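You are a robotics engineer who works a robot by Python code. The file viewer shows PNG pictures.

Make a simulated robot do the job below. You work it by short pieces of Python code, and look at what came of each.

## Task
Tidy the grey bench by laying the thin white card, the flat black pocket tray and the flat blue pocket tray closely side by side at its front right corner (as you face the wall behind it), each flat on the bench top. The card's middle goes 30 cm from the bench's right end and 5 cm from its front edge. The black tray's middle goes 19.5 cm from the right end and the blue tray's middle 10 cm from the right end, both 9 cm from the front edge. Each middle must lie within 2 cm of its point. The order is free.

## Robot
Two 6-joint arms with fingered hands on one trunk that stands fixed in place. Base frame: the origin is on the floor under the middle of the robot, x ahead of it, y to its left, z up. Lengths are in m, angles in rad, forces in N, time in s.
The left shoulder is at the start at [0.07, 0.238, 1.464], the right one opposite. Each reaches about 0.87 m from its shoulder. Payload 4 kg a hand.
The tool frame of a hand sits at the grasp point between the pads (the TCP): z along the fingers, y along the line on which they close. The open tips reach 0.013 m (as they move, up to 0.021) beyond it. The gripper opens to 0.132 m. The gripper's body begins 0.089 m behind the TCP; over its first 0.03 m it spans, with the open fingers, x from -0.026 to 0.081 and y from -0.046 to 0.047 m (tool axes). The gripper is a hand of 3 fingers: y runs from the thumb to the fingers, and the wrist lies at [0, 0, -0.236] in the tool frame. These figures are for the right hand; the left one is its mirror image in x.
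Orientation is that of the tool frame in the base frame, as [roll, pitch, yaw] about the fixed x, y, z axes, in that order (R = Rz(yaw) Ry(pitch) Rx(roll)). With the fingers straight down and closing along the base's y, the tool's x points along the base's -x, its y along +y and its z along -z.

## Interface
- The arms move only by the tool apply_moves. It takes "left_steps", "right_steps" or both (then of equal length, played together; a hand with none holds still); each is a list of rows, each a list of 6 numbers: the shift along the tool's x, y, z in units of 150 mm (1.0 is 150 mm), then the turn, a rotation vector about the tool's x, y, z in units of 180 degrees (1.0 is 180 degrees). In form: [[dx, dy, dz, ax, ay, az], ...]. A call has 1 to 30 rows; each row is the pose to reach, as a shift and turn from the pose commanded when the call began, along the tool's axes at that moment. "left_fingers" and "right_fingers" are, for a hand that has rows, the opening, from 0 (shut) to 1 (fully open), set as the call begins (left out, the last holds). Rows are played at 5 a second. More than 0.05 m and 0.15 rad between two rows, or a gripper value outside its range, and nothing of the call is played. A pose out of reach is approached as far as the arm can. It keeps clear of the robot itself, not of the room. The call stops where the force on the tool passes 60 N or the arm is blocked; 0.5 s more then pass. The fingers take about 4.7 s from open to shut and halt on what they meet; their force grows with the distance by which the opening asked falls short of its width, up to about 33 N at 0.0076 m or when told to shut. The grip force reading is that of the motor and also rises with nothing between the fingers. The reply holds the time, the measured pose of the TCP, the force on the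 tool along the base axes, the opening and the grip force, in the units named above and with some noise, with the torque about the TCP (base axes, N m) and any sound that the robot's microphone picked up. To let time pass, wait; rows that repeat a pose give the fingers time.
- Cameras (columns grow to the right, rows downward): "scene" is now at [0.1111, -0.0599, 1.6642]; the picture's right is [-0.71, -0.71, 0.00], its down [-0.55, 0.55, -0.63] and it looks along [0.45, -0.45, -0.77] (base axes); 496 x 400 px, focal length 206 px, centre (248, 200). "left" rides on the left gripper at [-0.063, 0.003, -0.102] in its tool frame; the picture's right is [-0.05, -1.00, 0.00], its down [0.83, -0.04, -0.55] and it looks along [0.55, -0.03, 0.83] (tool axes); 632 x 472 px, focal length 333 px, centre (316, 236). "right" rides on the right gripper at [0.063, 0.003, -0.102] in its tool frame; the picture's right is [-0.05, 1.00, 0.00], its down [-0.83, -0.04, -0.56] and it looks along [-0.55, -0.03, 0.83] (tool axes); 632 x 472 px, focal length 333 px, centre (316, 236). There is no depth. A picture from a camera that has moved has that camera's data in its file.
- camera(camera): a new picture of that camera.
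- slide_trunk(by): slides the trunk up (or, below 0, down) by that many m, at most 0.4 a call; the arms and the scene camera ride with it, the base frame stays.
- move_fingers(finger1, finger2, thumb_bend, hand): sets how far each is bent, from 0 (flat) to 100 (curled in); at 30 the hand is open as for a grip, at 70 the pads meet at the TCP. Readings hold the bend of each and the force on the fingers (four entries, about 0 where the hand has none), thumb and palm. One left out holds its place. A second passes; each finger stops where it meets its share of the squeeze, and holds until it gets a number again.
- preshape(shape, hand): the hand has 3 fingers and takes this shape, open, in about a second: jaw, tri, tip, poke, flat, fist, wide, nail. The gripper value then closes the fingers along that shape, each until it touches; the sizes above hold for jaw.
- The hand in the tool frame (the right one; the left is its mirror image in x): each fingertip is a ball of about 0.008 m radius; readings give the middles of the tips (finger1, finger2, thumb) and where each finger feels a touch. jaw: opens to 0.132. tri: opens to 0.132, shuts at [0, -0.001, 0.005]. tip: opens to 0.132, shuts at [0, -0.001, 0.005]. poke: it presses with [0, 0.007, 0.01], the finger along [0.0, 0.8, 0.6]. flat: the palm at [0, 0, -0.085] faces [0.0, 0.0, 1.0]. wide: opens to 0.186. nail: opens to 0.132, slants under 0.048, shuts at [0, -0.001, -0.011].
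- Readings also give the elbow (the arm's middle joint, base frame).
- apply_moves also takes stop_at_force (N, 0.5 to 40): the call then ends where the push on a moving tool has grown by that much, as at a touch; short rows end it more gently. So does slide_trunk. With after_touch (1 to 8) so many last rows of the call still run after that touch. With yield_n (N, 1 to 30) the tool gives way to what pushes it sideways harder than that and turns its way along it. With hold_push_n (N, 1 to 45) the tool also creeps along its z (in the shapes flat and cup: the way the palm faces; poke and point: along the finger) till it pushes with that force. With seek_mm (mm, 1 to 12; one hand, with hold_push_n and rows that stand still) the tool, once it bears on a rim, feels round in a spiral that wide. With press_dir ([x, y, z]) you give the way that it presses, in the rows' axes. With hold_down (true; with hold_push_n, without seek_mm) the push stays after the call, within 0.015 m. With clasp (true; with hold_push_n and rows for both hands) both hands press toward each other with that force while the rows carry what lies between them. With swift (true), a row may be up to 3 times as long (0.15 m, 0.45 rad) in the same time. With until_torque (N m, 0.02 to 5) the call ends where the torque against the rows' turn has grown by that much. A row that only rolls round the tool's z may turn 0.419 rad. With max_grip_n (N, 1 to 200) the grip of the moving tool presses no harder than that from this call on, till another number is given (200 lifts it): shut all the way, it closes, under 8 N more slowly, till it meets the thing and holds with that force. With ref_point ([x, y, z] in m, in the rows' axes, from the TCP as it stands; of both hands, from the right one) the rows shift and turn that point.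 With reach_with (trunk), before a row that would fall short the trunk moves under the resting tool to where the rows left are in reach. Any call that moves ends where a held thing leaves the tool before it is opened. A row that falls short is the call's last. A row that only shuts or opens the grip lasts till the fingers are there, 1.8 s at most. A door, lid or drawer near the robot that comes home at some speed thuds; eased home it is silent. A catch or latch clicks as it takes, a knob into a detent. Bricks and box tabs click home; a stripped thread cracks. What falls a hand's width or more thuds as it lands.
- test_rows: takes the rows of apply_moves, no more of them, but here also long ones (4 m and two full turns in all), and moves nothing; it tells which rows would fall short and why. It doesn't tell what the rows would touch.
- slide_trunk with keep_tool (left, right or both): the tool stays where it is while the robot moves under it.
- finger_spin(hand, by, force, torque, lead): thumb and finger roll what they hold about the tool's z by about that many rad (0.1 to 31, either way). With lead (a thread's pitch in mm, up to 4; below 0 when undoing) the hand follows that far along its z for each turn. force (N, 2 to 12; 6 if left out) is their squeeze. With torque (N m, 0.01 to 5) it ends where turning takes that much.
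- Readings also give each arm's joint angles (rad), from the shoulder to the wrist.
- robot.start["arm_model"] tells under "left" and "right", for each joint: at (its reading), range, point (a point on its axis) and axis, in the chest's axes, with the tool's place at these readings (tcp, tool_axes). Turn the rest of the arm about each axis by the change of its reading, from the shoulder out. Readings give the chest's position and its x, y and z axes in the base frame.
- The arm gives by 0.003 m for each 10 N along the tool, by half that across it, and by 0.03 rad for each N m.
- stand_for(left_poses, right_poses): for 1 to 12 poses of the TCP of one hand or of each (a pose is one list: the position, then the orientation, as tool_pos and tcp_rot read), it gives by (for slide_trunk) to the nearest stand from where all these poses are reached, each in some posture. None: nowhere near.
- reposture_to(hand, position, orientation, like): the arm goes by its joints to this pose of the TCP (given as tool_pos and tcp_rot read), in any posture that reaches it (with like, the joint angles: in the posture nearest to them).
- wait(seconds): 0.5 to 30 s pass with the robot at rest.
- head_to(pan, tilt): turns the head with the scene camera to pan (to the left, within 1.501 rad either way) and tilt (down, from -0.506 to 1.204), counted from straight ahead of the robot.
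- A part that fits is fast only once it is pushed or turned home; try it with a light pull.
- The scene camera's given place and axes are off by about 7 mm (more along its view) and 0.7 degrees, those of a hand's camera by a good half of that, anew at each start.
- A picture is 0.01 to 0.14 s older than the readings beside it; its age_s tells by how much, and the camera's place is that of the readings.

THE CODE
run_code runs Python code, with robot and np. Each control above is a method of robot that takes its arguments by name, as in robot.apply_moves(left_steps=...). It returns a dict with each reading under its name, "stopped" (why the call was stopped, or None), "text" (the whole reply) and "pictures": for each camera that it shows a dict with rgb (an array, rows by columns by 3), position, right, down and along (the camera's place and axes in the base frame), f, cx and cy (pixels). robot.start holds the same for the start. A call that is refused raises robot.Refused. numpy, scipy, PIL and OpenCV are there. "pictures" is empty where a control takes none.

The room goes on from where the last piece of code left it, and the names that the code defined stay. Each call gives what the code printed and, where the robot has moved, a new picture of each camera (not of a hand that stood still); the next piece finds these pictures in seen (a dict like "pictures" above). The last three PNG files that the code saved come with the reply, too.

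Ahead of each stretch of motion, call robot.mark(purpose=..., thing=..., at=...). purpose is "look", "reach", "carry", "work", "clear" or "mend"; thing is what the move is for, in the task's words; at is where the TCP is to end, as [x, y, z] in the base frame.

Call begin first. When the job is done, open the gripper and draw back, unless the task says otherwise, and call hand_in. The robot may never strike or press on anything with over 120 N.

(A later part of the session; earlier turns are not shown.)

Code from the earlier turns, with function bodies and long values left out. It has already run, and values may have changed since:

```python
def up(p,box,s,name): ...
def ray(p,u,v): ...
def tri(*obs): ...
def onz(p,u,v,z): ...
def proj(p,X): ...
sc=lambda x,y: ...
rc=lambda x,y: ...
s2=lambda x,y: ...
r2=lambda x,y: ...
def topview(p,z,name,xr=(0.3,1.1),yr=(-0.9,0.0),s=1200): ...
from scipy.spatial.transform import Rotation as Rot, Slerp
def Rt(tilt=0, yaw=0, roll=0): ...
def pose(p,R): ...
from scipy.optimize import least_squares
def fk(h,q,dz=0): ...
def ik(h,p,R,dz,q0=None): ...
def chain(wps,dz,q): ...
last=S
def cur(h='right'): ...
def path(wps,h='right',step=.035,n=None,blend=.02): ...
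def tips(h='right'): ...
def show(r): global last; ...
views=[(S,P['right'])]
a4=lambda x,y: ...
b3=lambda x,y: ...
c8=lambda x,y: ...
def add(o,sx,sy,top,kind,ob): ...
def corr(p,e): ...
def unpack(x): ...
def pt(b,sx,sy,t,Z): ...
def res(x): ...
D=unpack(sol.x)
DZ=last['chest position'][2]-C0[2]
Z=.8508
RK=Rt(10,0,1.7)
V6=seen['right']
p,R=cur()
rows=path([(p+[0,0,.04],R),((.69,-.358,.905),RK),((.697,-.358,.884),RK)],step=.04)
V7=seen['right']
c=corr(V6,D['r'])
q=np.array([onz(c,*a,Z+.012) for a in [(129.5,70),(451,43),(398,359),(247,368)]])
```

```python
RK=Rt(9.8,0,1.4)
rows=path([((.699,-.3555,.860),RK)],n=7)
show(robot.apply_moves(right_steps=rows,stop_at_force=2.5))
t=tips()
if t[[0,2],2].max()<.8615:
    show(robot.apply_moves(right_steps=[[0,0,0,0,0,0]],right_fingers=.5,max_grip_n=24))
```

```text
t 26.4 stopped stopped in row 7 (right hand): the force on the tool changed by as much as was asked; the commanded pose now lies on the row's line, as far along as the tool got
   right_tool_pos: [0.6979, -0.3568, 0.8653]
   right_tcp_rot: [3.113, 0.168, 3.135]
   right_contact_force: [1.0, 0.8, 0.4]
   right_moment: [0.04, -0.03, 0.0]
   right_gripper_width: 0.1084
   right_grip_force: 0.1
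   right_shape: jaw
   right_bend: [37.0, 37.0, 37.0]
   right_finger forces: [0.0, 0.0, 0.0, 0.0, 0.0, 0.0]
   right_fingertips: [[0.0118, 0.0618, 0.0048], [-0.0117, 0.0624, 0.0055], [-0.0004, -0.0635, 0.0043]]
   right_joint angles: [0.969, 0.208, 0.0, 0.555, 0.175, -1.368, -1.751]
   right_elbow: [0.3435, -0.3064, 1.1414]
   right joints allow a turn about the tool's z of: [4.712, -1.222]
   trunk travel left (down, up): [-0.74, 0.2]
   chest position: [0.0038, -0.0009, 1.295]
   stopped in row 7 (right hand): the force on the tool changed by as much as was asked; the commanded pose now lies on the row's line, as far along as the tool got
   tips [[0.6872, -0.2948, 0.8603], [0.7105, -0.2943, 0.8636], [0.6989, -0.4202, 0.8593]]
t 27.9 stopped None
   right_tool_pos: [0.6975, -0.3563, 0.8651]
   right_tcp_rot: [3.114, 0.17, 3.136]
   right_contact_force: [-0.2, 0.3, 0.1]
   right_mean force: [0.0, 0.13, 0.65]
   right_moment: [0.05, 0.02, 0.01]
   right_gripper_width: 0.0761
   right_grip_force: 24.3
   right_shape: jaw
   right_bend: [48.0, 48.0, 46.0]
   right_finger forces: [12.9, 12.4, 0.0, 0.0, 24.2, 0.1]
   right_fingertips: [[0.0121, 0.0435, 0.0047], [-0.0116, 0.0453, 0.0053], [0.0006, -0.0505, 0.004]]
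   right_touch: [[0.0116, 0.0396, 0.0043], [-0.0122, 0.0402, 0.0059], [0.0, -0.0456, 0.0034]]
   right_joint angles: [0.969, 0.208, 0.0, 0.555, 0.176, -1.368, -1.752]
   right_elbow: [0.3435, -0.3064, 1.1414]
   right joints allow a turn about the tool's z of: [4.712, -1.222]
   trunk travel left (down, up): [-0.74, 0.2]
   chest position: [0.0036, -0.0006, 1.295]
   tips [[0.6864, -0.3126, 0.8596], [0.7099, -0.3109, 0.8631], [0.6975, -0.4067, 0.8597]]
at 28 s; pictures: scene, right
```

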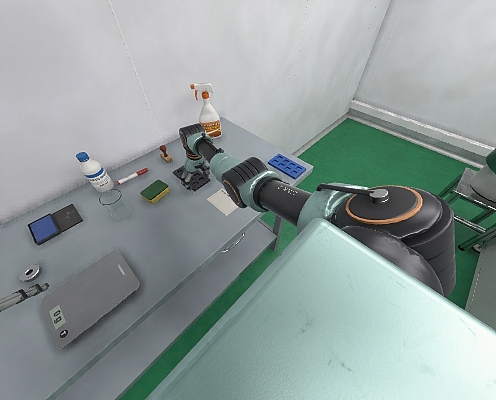

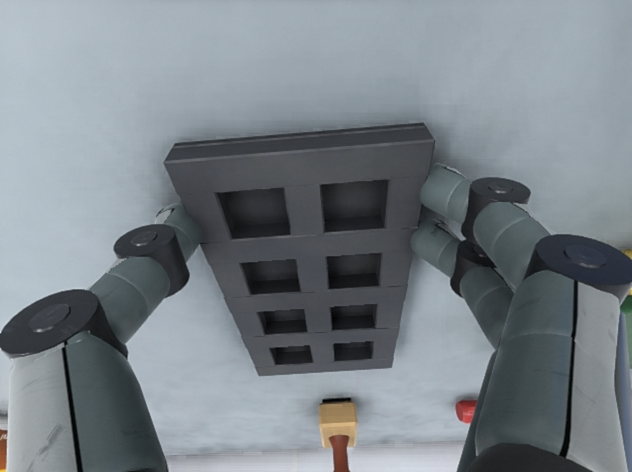

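```python
V8=seen['right'];views.append((last,V8));c=corr(V8,D['r'])
q=np.array([onz(c,*a,Z+.012) for a in [(164.5,162),(435,140),(392,368),(258.5,376)]]);print(q,q.mean(0))
p,R=cur();RK=R.copy()
robot.mark(purpose='carry',thing='flat black pocket tray',at=[.439,-.598,.865])
rows=path([(p+[-.003,0,.022],RK),((.61,-.47,.888),RK),((.439,-.594,.888),RK)],step=.028,blend=.02)
print(len(rows),robot.test_rows(right_steps=rows)['text'])
show(robot.apply_moves(right_steps=rows))
```

```text
[[ 0.6695 -0.4032  0.8628]
 [ 0.6689 -0.3176  0.8628]
 [ 0.8261 -0.3165  0.8628]
 [ 0.8255 -0.4018  0.8628]] [ 0.7475 -0.3598  0.8628]
18 every row is in reach
right fingertips at the last pose, as now bent (base frame): [[0.428, -0.551, 0.882], [0.452, -0.55, 0.887], [0.44, -0.646, 0.883]]
t 32.6 stopped None
   right_tool_pos: [0.4397, -0.5943, 0.8898]
   right_tcp_rot: [3.111, 0.17, 3.135]
   right_contact_force: [-0.1, 0.6, -0.8]
   right_moment: [0.02, 0.05, 0.01]
   right_gripper_width: 0.0755
   right_grip_force: 24.3
   right_shape: jaw
   right_bend: [48.0, 48.0, 46.0]
   right_finger forces: [12.7, 10.8, 0.0, 0.1, 24.3, 0.1]
   right_fingertips: [[0.0121, 0.0435, 0.0047], [-0.0116, 0.0453, 0.0053], [-0.0006, -0.0524, 0.0043]]
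   right_touch: [[0.0116, 0.039, 0.0051], [-0.0108, 0.0404, 0.0073], [0.0005, -0.0461, 0.0045]]
   right_joint angles: [-0.07, 1.185, 0.0, 1.442, 1.246, -1.286, -1.698]
   right_elbow: [0.0909, -0.5334, 1.1695]
   right joints allow a turn about the tool's z of: [4.712, -1.222]
   trunk travel left (down, up): [-0.74, 0.2]
   chest position: [0.0029, -0.0014, 1.2936]
   tips [[0.4286, -0.5506, 0.8844], [0.4521, -0.5489, 0.8879], [0.4409, -0.6466, 0.8841]]
at 33 s; pictures: scene, right
```

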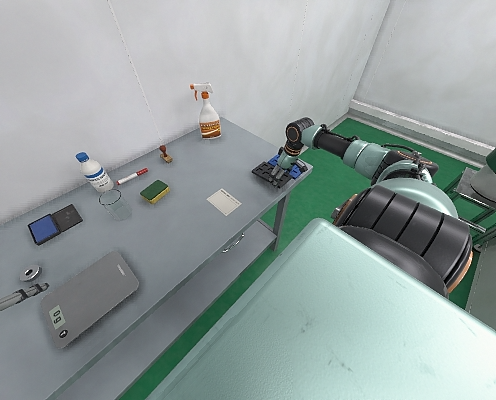

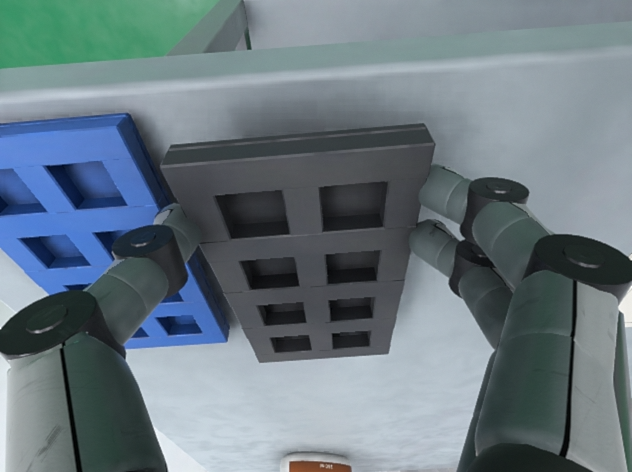

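```python
V9=seen['right'];views.append((last,V9));c=corr(V9,D['r'])
def fitbox(c,px,x0,L=.1565,W=.0855):
    M=np.array([[-L/2,-W/2,0],[-L/2,W/2,0],[L/2,W/2,0],[L/2,-W/2,0]])
    f=lambda x:np.concatenate([proj(c,x[:3]+Rot.from_rotvec(x[3:]).apply(m))-a for m,a in zip(M,px)])
    s=least_squares(f,np.r_[x0,0,0,0]);return s.x,np.abs(s.fun).max()
print(fitbox(c,[(160.5,165),(435,143),(388.5,353.5),(259,362)],[.487,-.6,.885]))
print('blue left edge',[onz(c,*a,Z+.012) for a in [(116,126),(226,343)]],[onz(c,*a,Z) for a in [(130,113),(229,326)]])
print('front',[onz(c,*a,Z) for a in [(10,95),(300,73),(620,50)]])
```

```text
(array([ 0.489 , -0.5996,  0.8834,  0.0055,  0.0733,  0.0082]), np.float64(0.2943832039281915))
blue left edge [array([ 0.4086, -0.6665,  0.8628]), array([ 0.5661, -0.6655,  0.8628])] [array([ 0.4089, -0.6659,  0.8508]), array([ 0.564 , -0.6648,  0.8508])]
front [array([ 0.3987, -0.7068,  0.8508]), array([ 0.3993, -0.5979,  0.8508]), array([ 0.4002, -0.4807,  0.8508])]
at 33 s; pictures: none, as the robot has not moved
```

```python
p,R=cur();Rn=Rot.from_euler('z',-.005).as_matrix()@RK
rows=path([((p[0]-.0015,p[1]-.0025,.875),Rn),((p[0]-.0015,p[1]-.0025,.8635),Rn)],n=8,blend=.003)
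show(robot.apply_moves(right_steps=rows,stop_at_force=5))
```

```text
t 35.0 stopped stopped in row 8 (right hand): the force on the tool changed by as much as was asked; the commanded pose now lies on the row's line, as far along as the tool got
   right_tool_pos: [0.4377, -0.5972, 0.8658]
   right_tcp_rot: [3.116, 0.177, 3.136]
   right_contact_force: [0.2, -0.5, -1.0]
   right_moment: [0.04, -0.01, -0.01]
   right_gripper_width: 0.0754
   right_grip_force: 24.2
   right_shape: jaw
   right_bend: [48.0, 48.0, 46.0]
   right_finger forces: [13.0, 11.6, 0.0, 0.0, 24.6, 0.0]
   right_fingertips: [[0.0121, 0.0435, 0.0047], [-0.0116, 0.0453, 0.0053], [-0.0006, -0.0524, 0.0043]]
   right_touch: [[0.0117, 0.0393, 0.0052], [-0.0116, 0.0397, 0.0061], [0.0, -0.0463, 0.0039]]
   right_joint angles: [-0.058, 1.122, 0.0, 1.396, 1.192, -1.269, -1.738]
   right_elbow: [0.0924, -0.5286, 1.1553]
   right joints allow a turn about the tool's z of: [4.712, -1.222]
   trunk travel left (down, up): [-0.74, 0.2]
   chest position: [0.0029, -0.0013, 1.2936]
   stopped in row 8 (right hand): the force on the tool changed by as much as was asked; the commanded pose now lies on the row's line, as far along as the tool got
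   tips [[0.4267, -0.5535, 0.8601], [0.4501, -0.5518, 0.8638], [0.439, -0.6495, 0.8604]]
at 35 s; pictures: scene, right
```

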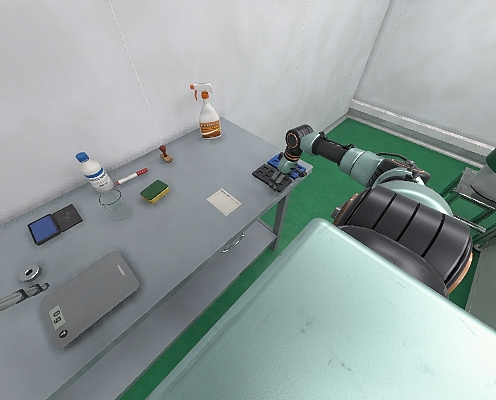

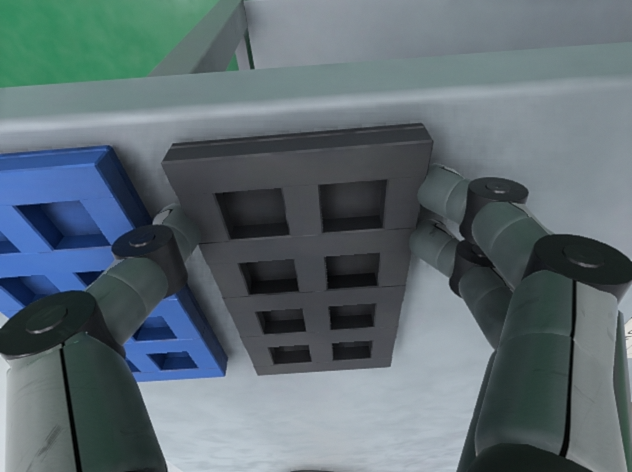

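```python
robot.mark(purpose='clear',thing='flat black pocket tray',at=[.438,-.597,.895])
show(robot.apply_moves(right_steps=[[0,0,0,0,0,0]],right_fingers=.72))
V10=robot.camera(camera='right')['pictures']['right']
if max(last['right_finger forces'])<2:
    p,R=cur()
    show(robot.apply_moves(right_steps=path([(p+[0,0,.03],R)],n=3)))
    V11=robot.camera(camera='right')['pictures']['right']
    robot.mark(purpose='reach',thing='thin white card',at=[.54,-.369,.865])
    RC=Rt(0,0,1)
    show(robot.apply_moves(right_steps=path([((.53,-.39,.90),RC),((.54,-.369,.885),RC)],step=.036),right_fingers=.3))
    up(V11,(0,0,632,472),2,'a.png')
```

```text
t 36.4 stopped None
   right_tool_pos: [0.4383, -0.5968, 0.8648]
   right_tcp_rot: [3.118, 0.176, 3.136]
   right_contact_force: [0.5, 0.3, 0.1]
   right_mean force: [0.04, 0.1, 0.32]
   right_moment: [-0.03, 0.02, -0.01]
   right_gripper_width: 0.0958
   right_grip_force: 0.0
   right_shape: jaw
   right_bend: [41.0, 41.0, 41.0]
   right_finger forces: [0.1, 0.0, 0.1, 0.0, 0.2, 0.0]
   right_fingertips: [[0.0123, 0.056, 0.005], [-0.0123, 0.0554, 0.005], [-0.0003, -0.0565, 0.0033]]
   right_touch: [-, -, [0.0045, -0.0629, 0.013]]
   right_joint angles: [-0.061, 1.122, 0.0, 1.4, 1.189, -1.267, -1.733]
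   right_elbow: [0.0929, -0.5251, 1.1556]
   right joints allow a turn about the tool's z of: [4.712, -1.222]
   trunk travel left (down, up): [-0.74, 0.2]
   chest position: [0.0028, -0.0012, 1.2936]
   tips [[0.4271, -0.5406, 0.859], [0.4514, -0.5414, 0.8633], [0.4391, -0.6532, 0.8603]]
t 37.5 stopped None
   right_tool_pos: [0.4371, -0.5985, 0.8934]
   right_tcp_rot: [3.118, 0.176, 3.136]
   right_contact_force: [-0.5, -0.1, 0.7]
   right_moment: [-0.01, 0.0, 0.0]
   right_gripper_width: 0.0957
   right_grip_force: 0.0
   right_shape: jaw
   right_bend: [41.0, 41.0, 41.0]
   right_finger forces: [0.0, 0.0, 0.1, 0.0, 0.0, 0.1]
   right_fingertips: [[0.0123, 0.056, 0.005], [-0.0123, 0.0554, 0.005], [0.0006, -0.0557, 0.004]]
   right_joint angles: [-0.103, 1.225, 0.0, 1.456, 1.281, -1.257, -1.686]
   right_elbow: [0.0897, -0.5417, 1.1813]
   right joints allow a turn about the tool's z of: [4.712, -1.222]
   trunk travel left (down, up): [-0.74, 0.2]
   chest position: [0.0029, -0.0012, 1.2936]
   tips [[0.4259, -0.5423, 0.8876], [0.4502, -0.5431, 0.8919], [0.4371, -0.6541, 0.8881]]
t 40.6 stopped None
   right_tool_pos: [0.54, -0.3677, 0.8858]
   right_tcp_rot: [3.121, -0.005, 3.137]
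   right_contact_force: [-0.3, -0.1, 0.4]
   right_moment: [0.0, 0.01, 0.0]
   right_gripper_width: 0.0399
   right_grip_force: 0.1
   right_shape: jaw
   right_bend: [58.0, 58.0, 58.0]
   right_finger forces: [0.0, 0.1, 0.0, 0.1, 0.1, 0.0]
   right_fingertips: [[0.0121, 0.0283, 0.0041], [-0.0117, 0.028, 0.0059], [-0.0005, -0.0295, 0.0033]]
   right_joint angles: [0.471, 0.354, 0.0, 1.45, 0.358, -1.93, -1.604]
   right_elbow: [0.2355, -0.351, 1.0426]
   right joints allow a turn about the tool's z of: [4.538, -1.396]
   trunk travel left (down, up): [-0.74, 0.2]
   chest position: [0.0028, -0.0021, 1.2944]
   tips [[0.528, -0.3393, 0.8823], [0.5518, -0.3396, 0.8804], [0.5403, -0.3971, 0.8819]]
at 41 s; pictures: scene, right, a.png
```

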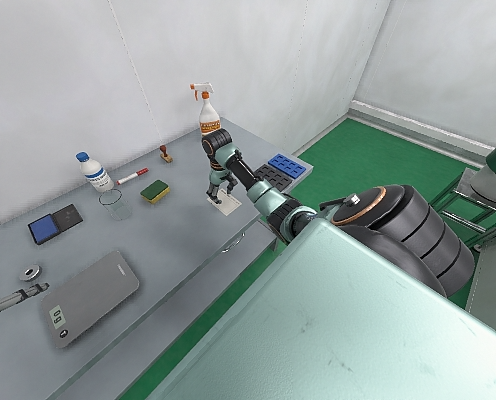

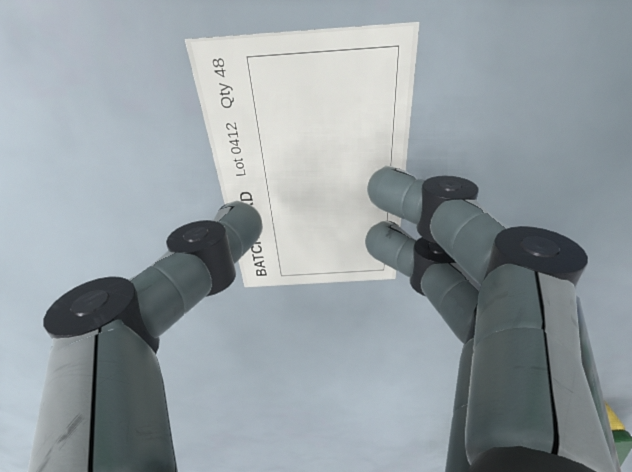

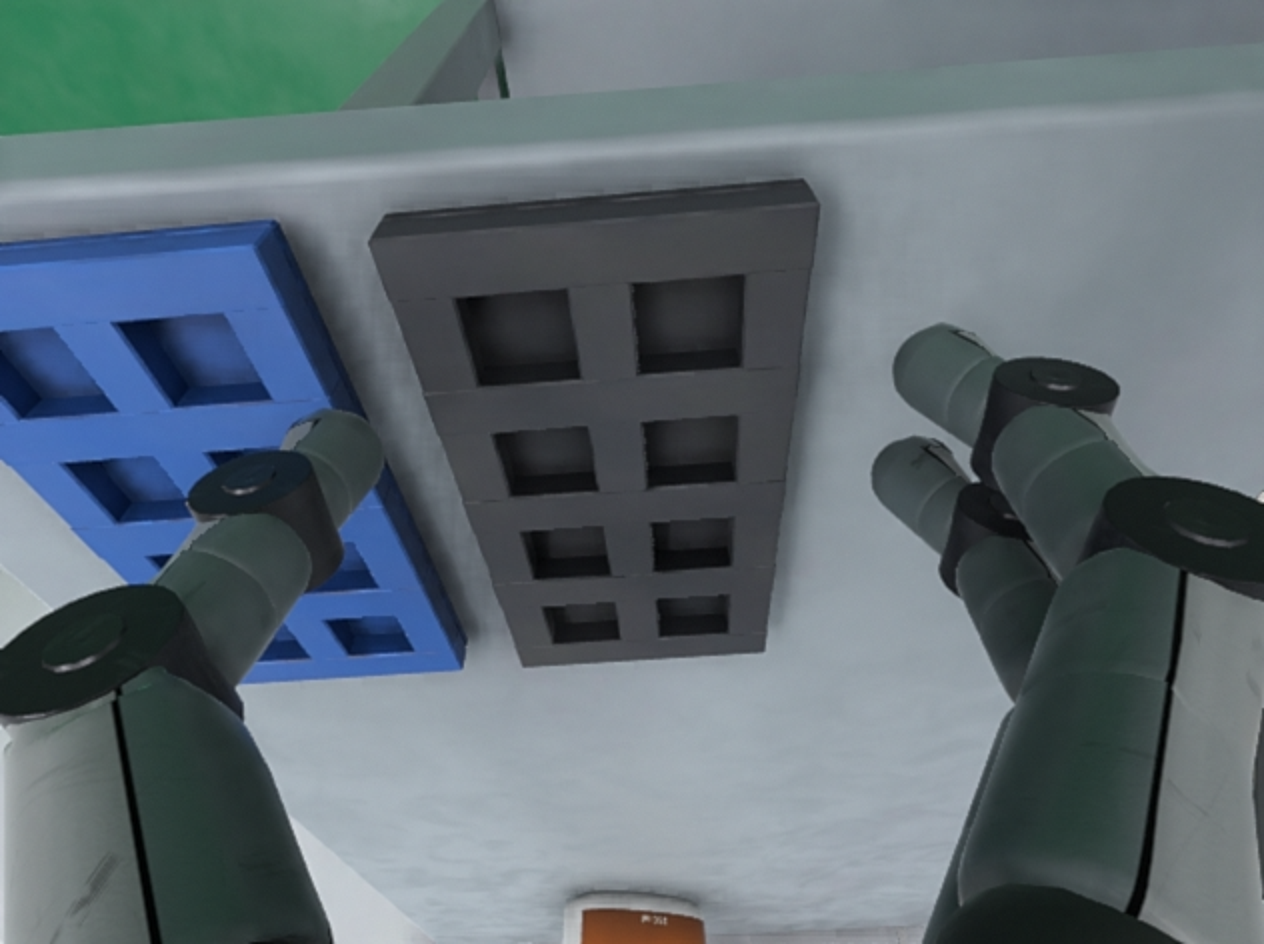

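```python
V12=seen['right'];c=corr(V11,D['r'])
q=np.array([onz(c,a[0]/2,a[1]/2,Z+.012) for a in [(369,242),(820,204),(765,651),(523,667)]]);print('black',q,q.mean(0))
print('front',[onz(c,a[0]/2,a[1]/2,Z) for a in [(20,190),(600,148),(1240,100)]])
c=corr(V12,D['r'])
q=np.array([onz(c,*a,Z+.0008) for a in [(185,39.5),(419.5,22),(395,279),(244.5,287)]]);print('card',q,q.mean(0))
cm=q.mean(0)
show(robot.apply_moves(right_steps=path([((cm[0],cm[1]+.0005,.860),Rt(1,0,1.4))],n=7),stop_at_force=2.5))
```

```text
black [[ 0.4087 -0.6461  0.8628]
 [ 0.4082 -0.5597  0.8628]
 [ 0.5654 -0.5587  0.8628]
 [ 0.5659 -0.6444  0.8628]] [ 0.4871 -0.6022  0.8628]
front [array([ 0.3981, -0.7148,  0.8508]), array([ 0.3989, -0.6006,  0.8508]), array([ 0.3995, -0.4784,  0.8508])]
card [[ 0.4791 -0.4118  0.8516]
 [ 0.4796 -0.3279  0.8516]
 [ 0.5991 -0.3293  0.8516]
 [ 0.5978 -0.4127  0.8516]] [ 0.5389 -0.3704  0.8516]
t 42.6 stopped stopped in row 7 (right hand): the force on the tool changed by as much as was asked; the commanded pose now lies on the row's line, as far along as the tool got
   right_tool_pos: [0.5399, -0.3697, 0.865]
   right_tcp_rot: [3.123, 0.018, -3.138]
   right_contact_force: [-0.7, 0.0, 2.3]
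   right_moment: [-0.02, -0.01, 0.02]
   right_gripper_width: 0.0392
   right_grip_force: 0.0
   right_shape: jaw
   right_bend: [58.0, 58.0, 58.0]
   right_finger forces: [0.0, 0.0, 0.0, 0.0, 1.4, 0.1]
   right_fingertips: [[0.0121, 0.0283, 0.0041], [-0.0117, 0.028, 0.0059], [-0.0005, -0.0295, 0.0033]]
   right_touch: [-, -, [0.0045, -0.033, 0.0143]]
   right_joint angles: [0.436, 0.353, 0.0, 1.433, 0.356, -1.857, -1.62]
   right_elbow: [0.223, -0.3502, 1.036]
   right joints allow a turn about the tool's z of: [4.538, -1.396]
   trunk travel left (down, up): [-0.74, 0.2]
   chest position: [0.0024, -0.0019, 1.2944]
   stopped in row 7 (right hand): the force on the tool changed by as much as was asked; the commanded pose now lies on the row's line, as far along as the tool got
   tips [[0.5278, -0.3414, 0.8612], [0.5516, -0.3416, 0.8598], [0.5406, -0.3991, 0.8612]]
at 43 s; pictures: scene, right
```

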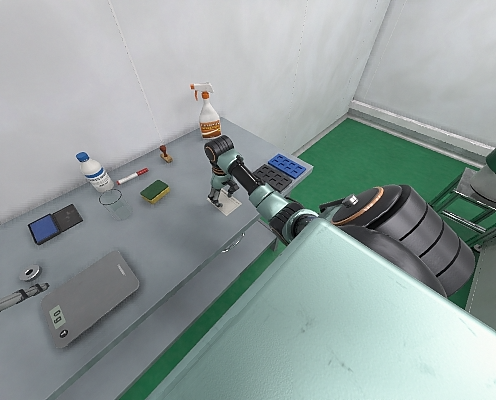

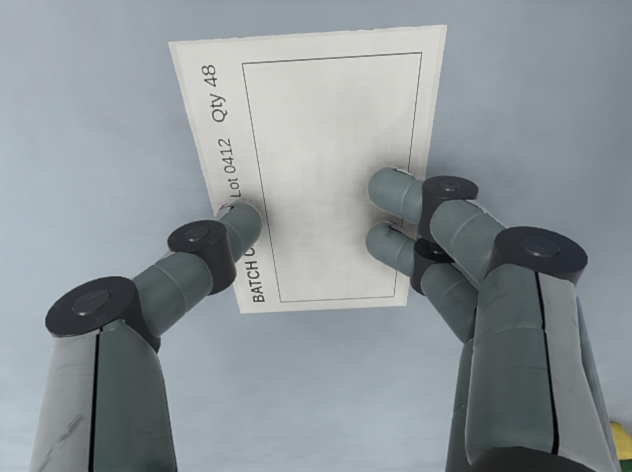

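```python
robot.mark(purpose='carry',thing='thin white card',at=[.456,-.499,.864])
p,R=cur();RC=Rt(1,0,.3)
r0=path([(p,RC)],n=2)
rows=r0+[r0[-1]]+[r[:3]+r0[-1][3:] for r in path([(p+[-.04,-.062,0],RC)],n=7)]
show(robot.apply_moves(right_steps=rows,hold_push_n=5))
```

```text
t 45.1 stopped None
   right_tool_pos: [0.5016, -0.4315, 0.8646]
   right_tcp_rot: [3.132, 0.02, -3.138]
   right_contact_force: [-0.6, 1.2, 4.9]
   right_moment: [0.11, 0.04, 0.0]
   right_gripper_width: 0.0397
   right_grip_force: 0.1
   right_shape: jaw
   right_bend: [58.0, 58.0, 58.0]
   right_finger forces: [3.0, 0.0, 0.0, 0.0, 1.4, 0.0]
   right_fingertips: [[0.0121, 0.0283, 0.0041], [-0.0117, 0.028, 0.0059], [-0.0005, -0.0295, 0.0033]]
   right_touch: [[0.0168, 0.0274, 0.0142], -, [0.0052, -0.0317, 0.0141]]
   right_joint angles: [0.319, 0.553, 0.0, 1.504, 0.555, -1.812, -1.607]
   right_elbow: [0.1861, -0.4059, 1.047]
   right joints allow a turn about the tool's z of: [4.538, -1.396]
   trunk travel left (down, up): [-0.74, 0.2]
   chest position: [0.0026, 0.0009, 1.2946]
   tips [[0.4895, -0.4032, 0.8605], [0.5133, -0.4034, 0.8592], [0.5023, -0.461, 0.861]]
at 45 s; pictures: scene, right
```

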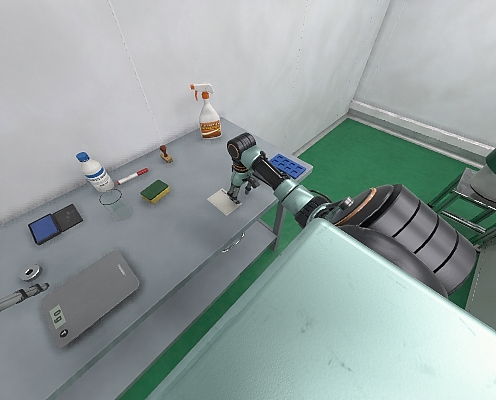

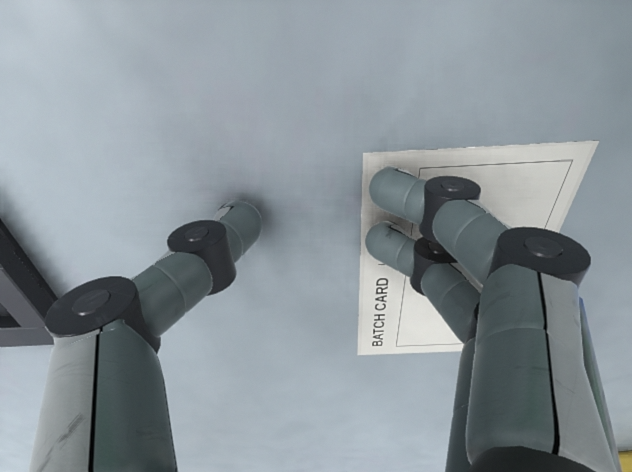

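```python
V13=seen['right'];c=corr(V13,D['r'])
print('card',[onz(c,*a,Z+.0008) for a in [(362.5,153),(599,141),(357.5,355)]])
robot.mark(purpose='mend',thing='thin white card',at=[.539,-.472,.86])
p,R=cur();RW=Rt(0,0,-7)
rows=path([(p+[0,0,.012],R),((.539,-.472,.888),RW)],n=5,blend=.006)
show(robot.apply_moves(right_steps=rows))
show(robot.preshape(shape='wide',hand='right'))
```

```text
card [array([ 0.4798, -0.4132,  0.8516]), array([ 0.4807, -0.3287,  0.8516]), array([ 0.5986, -0.4138,  0.8516])]
t 46.5 stopped None
   right_tool_pos: [0.5378, -0.4734, 0.8862]
   right_tcp_rot: [-3.016, -0.002, 3.138]
   right_contact_force: [0.5, 0.3, 0.7]
   right_moment: [0.03, 0.0, 0.03]
   right_gripper_width: 0.0397
   right_grip_force: 0.1
   right_shape: jaw
   right_bend: [58.0, 58.0, 58.0]
   right_finger forces: [0.0, 0.0, 0.0, 0.0, 0.1, 0.1]
   right_fingertips: [[0.0116, 0.0268, 0.0047], [-0.0117, 0.028, 0.0059], [-0.0005, -0.0295, 0.0033]]
   right_joint angles: [0.489, 0.504, 0.0, 1.335, 0.33, -1.834, -1.721]
   right_elbow: [0.2261, -0.3914, 1.0602]
   right joints allow a turn about the tool's z of: [4.712, -1.222]
   trunk travel left (down, up): [-0.74, 0.2]
   chest position: [0.0042, -0.0008, 1.2945]
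   tips [[0.5263, -0.4474, 0.8782], [0.5496, -0.4464, 0.8768], [0.5382, -0.5031, 0.8866]]
t 47.4 stopped None
   right_tool_pos: [0.5377, -0.4731, 0.8861]
   right_tcp_rot: [-3.016, -0.001, 3.138]
   right_contact_force: [0.0, 0.2, 0.4]
   right_moment: [0.01, 0.0, -0.02]
   right_gripper_width: 0.154
   right_grip_force: 0.1
   right_shape: wide
   right_bend: [6.0, 6.0, 31.0]
   right_finger forces: [0.0, 0.0, 0.0, 0.0, 0.1, 0.1]
   right_fingertips: [[0.012, 0.0988, -0.0102], [-0.0123, 0.0985, -0.0098], [0.0003, -0.0968, -0.0111]]
   right_joint angles: [0.489, 0.504, 0.0, 1.337, 0.33, -1.834, -1.719]
   right_elbow: [0.2261, -0.3914, 1.0602]
   trunk travel left (down, up): [-0.74, 0.2]
   chest position: [0.0041, -0.0008, 1.2945]
   tips [[0.5261, -0.3738, 0.8839], [0.5504, -0.3742, 0.8835], [0.5371, -0.5677, 0.9092]]
at 47 s; pictures: scene, right
```

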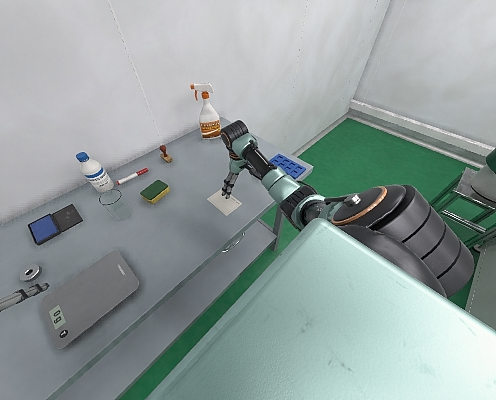

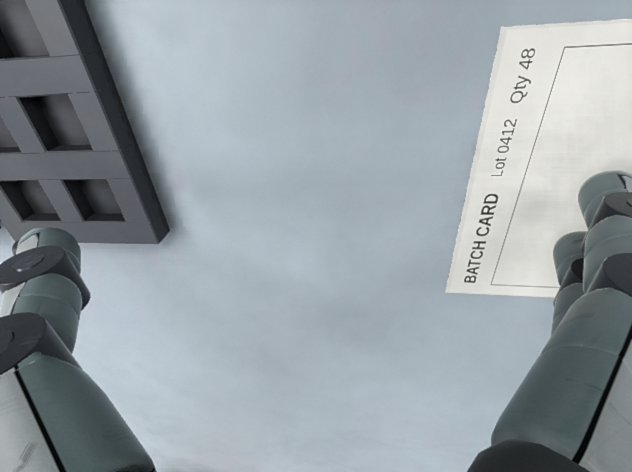

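```python
p,R=cur()
show(robot.apply_moves(right_steps=path([(p+[-.001,0,-.029],RW)],n=8),stop_at_force=2.5))
```

```text
t 49.9 stopped stopped in row 8 (right hand): the force on the tool changed by as much as was asked; the commanded pose now lies on the row's line, as far along as the tool got
   right_tool_pos: [0.5366, -0.4714, 0.8569]
   right_tcp_rot: [-3.021, -0.004, 3.138]
   right_contact_force: [0.0, -0.5, -0.3]
   right_moment: [0.12, -0.03, 0.0]
   right_gripper_width: 0.1858
   right_grip_force: 0.0
   right_shape: wide
   right_bend: [0.0, 1.0, 0.0]
   right_finger forces: [0.2, 0.7, 0.0, 0.0, 0.1, 0.0]
   right_fingertips: [[0.0116, 0.1042, -0.0136], [-0.0117, 0.1036, -0.0126], [0.0, -0.1014, -0.0164]]
   right_touch: [-, [-0.0125, 0.1041, -0.0057], -]
   right_joint angles: [0.471, 0.483, 0.0, 1.276, 0.316, -1.759, -1.73]
   right_elbow: [0.225, -0.3869, 1.0552]
   right joints allow a turn about the tool's z of: [4.712, -1.222]
   trunk travel left (down, up): [-0.74, 0.2]
   chest position: [0.004, -0.0007, 1.2945]
   stopped in row 8 (right hand): the force on the tool changed by as much as was asked; the commanded pose now lies on the row's line, as far along as the tool got
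   tips [[0.5254, -0.3663, 0.8579], [0.5487, -0.3671, 0.8569], [0.5364, -0.5701, 0.8854]]
at 50 s; pictures: scene, right
```

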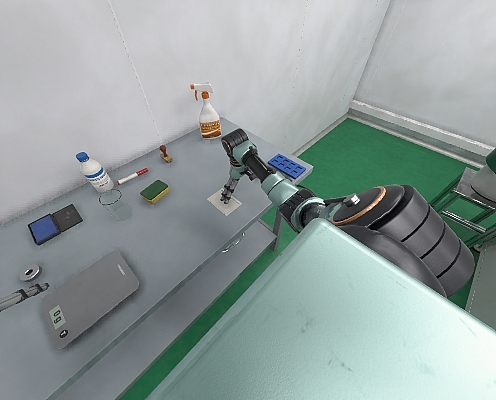

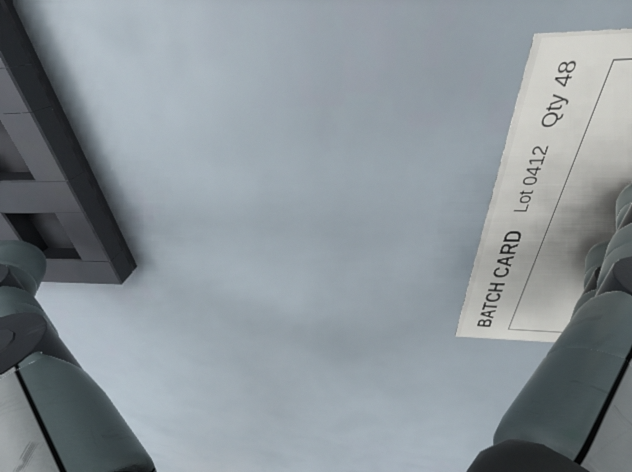

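```python
V14=seen['right']
robot.mark(purpose='carry',thing='thin white card',at=[.453,-.60,.857])
p,R=cur()
rows=[[0]*6]+path([(p+[-.034,-.052,0],R)],n=7)
show(robot.apply_moves(right_steps=rows,hold_push_n=4,press_dir=[float(a) for a in R.T@[0,0,-1]]))
```

```text
t 52.0 stopped None
   right_tool_pos: [0.5029, -0.5241, 0.8551]
   right_tcp_rot: [-3.029, -0.002, 3.136]
   right_contact_force: [0.1, -0.9, 4.2]
   right_moment: [0.37, 0.0, -0.03]
   right_gripper_width: 0.1857
   right_grip_force: 0.1
   right_shape: wide
   right_bend: [2.0, 1.0, 0.0]
   right_finger forces: [2.3, 1.1, 0.1, 0.0, 0.0, 0.1]
   right_fingertips: [[0.0123, 0.102, -0.0124], [-0.0117, 0.1036, -0.0126], [0.0, -0.1014, -0.0164]]
   right_touch: [[0.0122, 0.1036, -0.0054], [-0.0124, 0.1039, -0.0057], -]
   right_joint angles: [0.379, 0.641, 0.0, 1.3, 0.485, -1.71, -1.744]
   right_elbow: [0.192, -0.4288, 1.0668]
   right joints allow a turn about the tool's z of: [4.712, -1.222]
   trunk travel left (down, up): [-0.74, 0.2]
   chest position: [0.0019, -0.001, 1.2937]
   tips [[0.4912, -0.4213, 0.856], [0.5152, -0.4198, 0.856], [0.5024, -0.623, 0.8828]]
at 52 s; pictures: scene, right
```

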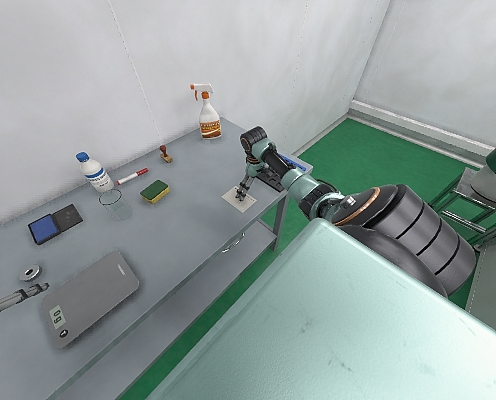

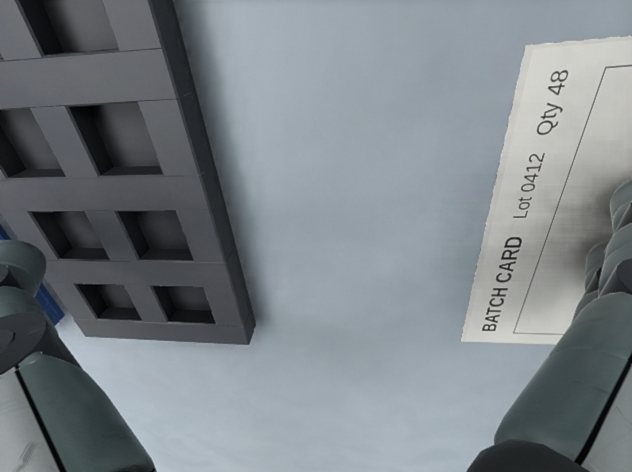

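```python
V15=seen['right'];c=corr(V15,D['r'])
a,b=[onz(c,*x,Z+.0005) for x in [(525.5,45),(461,341.5)]]
d=(b-a)/np.linalg.norm(b-a);yaw=np.arctan2(d[1],d[0]);cm=(a+b)/2+.042*np.array([-d[1],d[0],0])
print(a,b,cm,np.degrees(yaw),'black far-left',onz(c,249,344,Z+.012))
p,R=cur();T=np.array([.4555,-.500,cm[2]]);Rz=Rot.from_euler('z',-yaw).as_matrix()
pn=T+Rz@(p-cm);print(pn)
show(robot.apply_moves(right_steps=path([(pn,Rz@R)],n=10),hold_push_n=4,press_dir=[float(a) for a in R.T@[0,0,-1]]))
```

```text
[ 0.4477 -0.4648  0.8513] [ 0.5677 -0.4617  0.8513] [ 0.5066 -0.4213  0.8513] 1.4697820660001149 black far-left [ 0.5624 -0.5593  0.8628]
[ 0.4491 -0.6027  0.8551]
t 54.5 stopped None
   right_tool_pos: [0.449, -0.6033, 0.8556]
   right_tcp_rot: [-3.031, 0.004, 3.114]
   right_contact_force: [0.1, 0.7, 2.6]
   right_moment: [0.35, 0.0, -0.08]
   right_gripper_width: 0.1858
   right_grip_force: 0.0
   right_shape: wide
   right_bend: [2.0, 1.0, 0.0]
   right_finger forces: [1.9, 1.1, 0.1, 0.0, 0.1, 0.1]
   right_fingertips: [[0.0123, 0.102, -0.0124], [-0.0117, 0.1036, -0.0126], [0.0, -0.1014, -0.0164]]
   right_touch: [[0.0123, 0.1025, -0.006], [-0.011, 0.1028, -0.0064], -]
   right_joint angles: [0.22, 0.88, 0.0, 1.281, 0.744, -1.574, -1.766]
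   right_elbow: [0.1411, -0.4841, 1.1006]
   right joints allow a turn about the tool's z of: [4.712, -1.222]
   trunk travel left (down, up): [-0.74, 0.2]
   chest position: [0.0017, -0.0013, 1.2937]
   tips [[0.4395, -0.5003, 0.8566], [0.4636, -0.4993, 0.8567], [0.4462, -0.7022, 0.8831]]
at 55 s; pictures: scene, right
```

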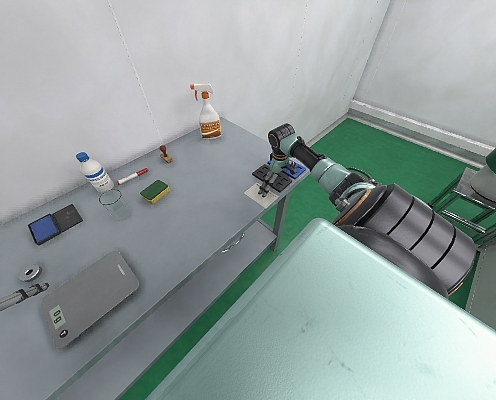

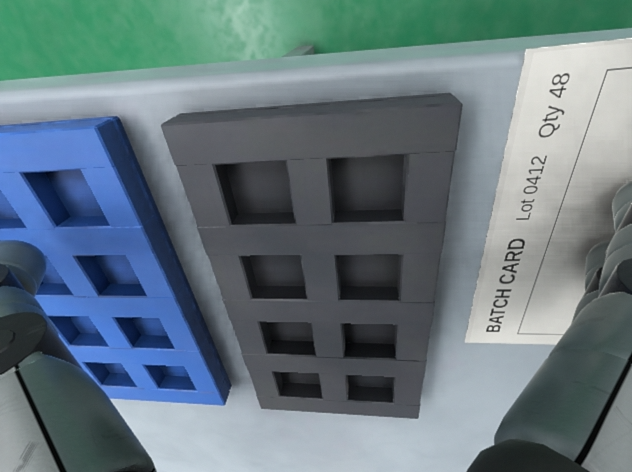

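```python
V16=seen['right'];c=corr(V16,D['r'])
a,b=[onz(c,*x,Z+.0005) for x in [(526,49),(465,342.5)]]
d=(b-a)/np.linalg.norm(b-a);yaw=np.arctan2(d[1],d[0]);cm=(a+b)/2+.042*np.array([-d[1],d[0],0])
print(a,b,cm,np.degrees(yaw))
print('front',[onz(c,*x,Z) for x in [(20,89),(300,68),(515,55)]])
q=np.array([onz(c,*a,Z+.012) for a in [(161.5,124.5),(462.5,105),(418.5,418),(261,408)]]);print('black',q.mean(0))
p,R=cur()
rows=path([(p+[0,0,.03],R),((.41,-.59,.96),Rt(8))],step=.03)
print(robot.test_rows(right_steps=rows)['text'])
print(ik('right',np.array([.41,-.59,.96]),Rt(8),DZ,last['right_joint angles']),ik('right',np.array([.43,-.60,.96]),Rt(5,0,-5),DZ,last['right_joint angles']))
```

```text
[ 0.3986 -0.5413  0.8513] [ 0.5199 -0.539   0.8513] [ 0.4584 -0.4981  0.8513] 1.0824673186047085
front [array([ 0.3975, -0.6997,  0.8508]), array([ 0.3985, -0.6035,  0.8508]), array([ 0.3999, -0.5436,  0.8508])]
black [ 0.4884 -0.6017  0.8628]
right hand would fall short: row 5 (row 5: the arm can't take that pose from this posture; short by 0.018 m and 0.035 rad; the last pose is in reach with the trunk moved by 0.1 m; with reach_with the robot looks for a place from which the rows are in reach)
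right fingertips at the last pose, as now bent (base frame): [[0.397, -0.486, 0.969], [0.421, -0.485, 0.972], [0.409, -0.69, 0.975]]
(array([-0.309 ,  1.5707,  0.    ,  1.5575,  1.5809, -1.1547, -1.5876]), np.float64(0.016717609647201606)) (array([-0.0517,  1.3311,  0.    ,  1.5665,  1.2439, -1.4307, -1.5709]), np.float64(6.329186661627083e-10))
at 55 s; pictures: scene
```

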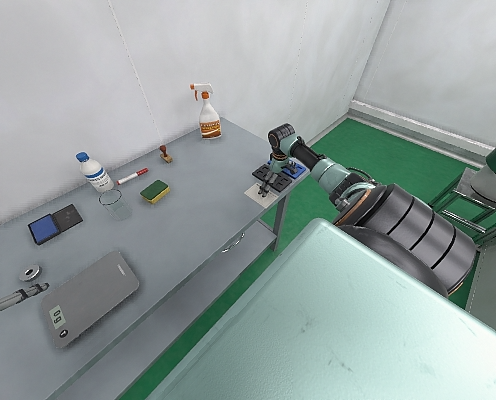

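```python
robot.mark(purpose='clear',thing='thin white card',at=[.435,-.60,.975])
p,R=cur()
rows=path([(p+[0,0,.03],R),((.435,-.60,.975),Rt(2,0,-6))],step=.028,blend=.01)
t=robot.test_rows(right_steps=rows)['text'];print(t)
if t.startswith('every'): show(robot.apply_moves(right_steps=rows))
```

```text
every row is in reach
right fingertips at the last pose, as now bent (base frame): [[0.424, -0.495, 0.974], [0.448, -0.494, 0.975], [0.436, -0.698, 1.001]]
t 56.2 stopped None
   right_tool_pos: [0.4345, -0.5969, 0.9739]
   right_tcp_rot: [-3.029, 0.029, -3.134]
   right_contact_force: [-0.2, 0.6, 0.1]
   right_moment: [-0.02, 0.0, -0.02]
   right_gripper_width: 0.1856
   right_grip_force: 0.0
   right_shape: wide
   right_bend: [3.0, 2.0, 0.0]
   right_finger forces: [0.1, 0.0, 0.1, 0.0, 0.1, 0.0]
   right_fingertips: [[0.0128, 0.101, -0.0109], [-0.0117, 0.1036, -0.0126], [0.0, -0.1014, -0.0164]]
   right_joint angles: [0.101, 1.222, 0.0, 1.562, 1.11, -1.635, -1.593]
   right_elbow: [0.1124, -0.5406, 1.1888]
   right joints allow a turn about the tool's z of: [4.538, -1.396]
   trunk travel left (down, up): [-0.74, 0.2]
   chest position: [0.002, -0.0021, 1.2944]
   tips [[0.4209, -0.4954, 0.973], [0.4454, -0.4925, 0.9751], [0.4344, -0.6958, 1.0016]]
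at 56 s; pictures: scene, right
```

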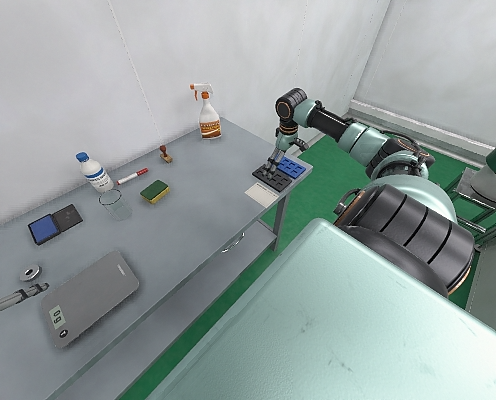

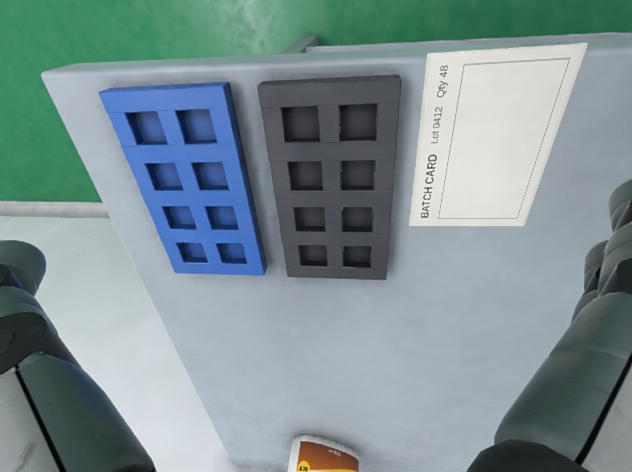

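```python
c=corr(seen['right'],D['r'])
E=np.array([onz(c,*a,Z) for a in [(41,75),(103,202),(232,462)]]);F=np.array([onz(c,*a,Z) for a in [(42,73),(250,62),(420,54),(620,44)]])
print(E,F)
for n,h,px in [('blue',.012,[(98.5,92),(224,84.5),(264,275.5),(174,273)]),('black',.012,[(258,85),(401.5,77),(386,279.5),(287,277)]),('card',.0005,[(427.5,53.5),(588,43),(524,226),(409.5,225.5)])]:
    m=np.mean([onz(c,*a,Z+h) for a in px],0);print(n,'from end %.3f from front %.3f'%(m[1]-E[:2,1].mean(),m[0]-F[:,0].mean()))
topview(c,Z,'a.png',(.36,.62),(-.84,-.42),2500)
```

```text
[[ 0.3967 -0.7952  0.8508]
 [ 0.4947 -0.7954  0.8508]
 [ 1.0127 -0.7929  0.8508]] [[ 0.3956 -0.7937  0.8508]
 [ 0.3953 -0.6495  0.8508]
 [ 0.3957 -0.5478  0.8508]
 [ 0.3958 -0.4432  0.8508]]
blue from end 0.089 from front 0.088
black from end 0.195 from front 0.088
card from end 0.294 from front 0.059
at 56 s; pictures: a.png
```

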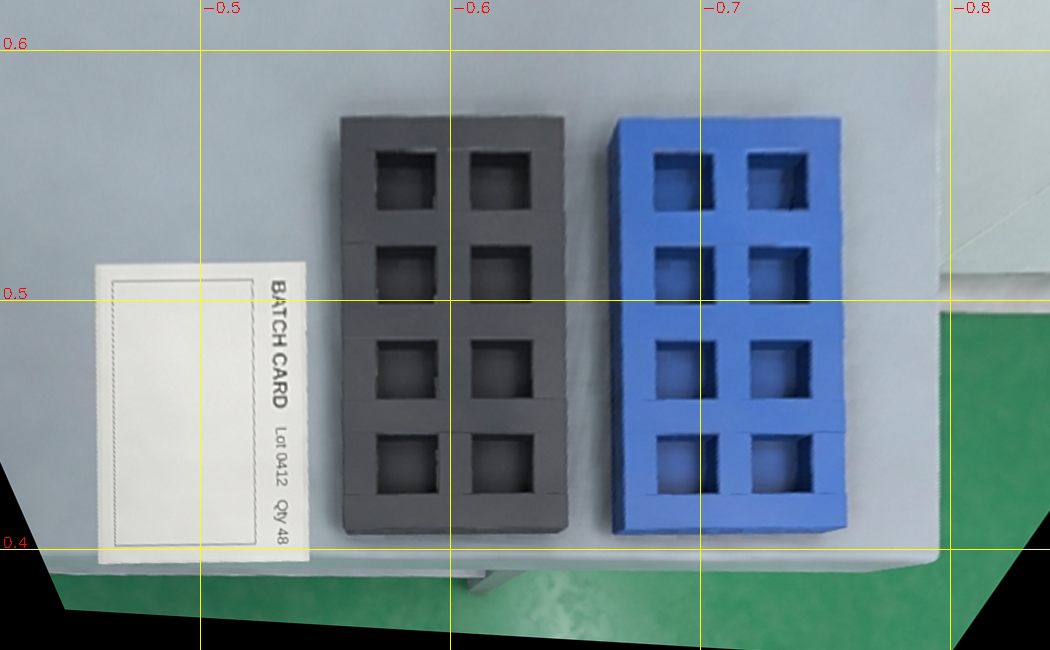

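Request:
hand_in()

```text
Handed in.
```

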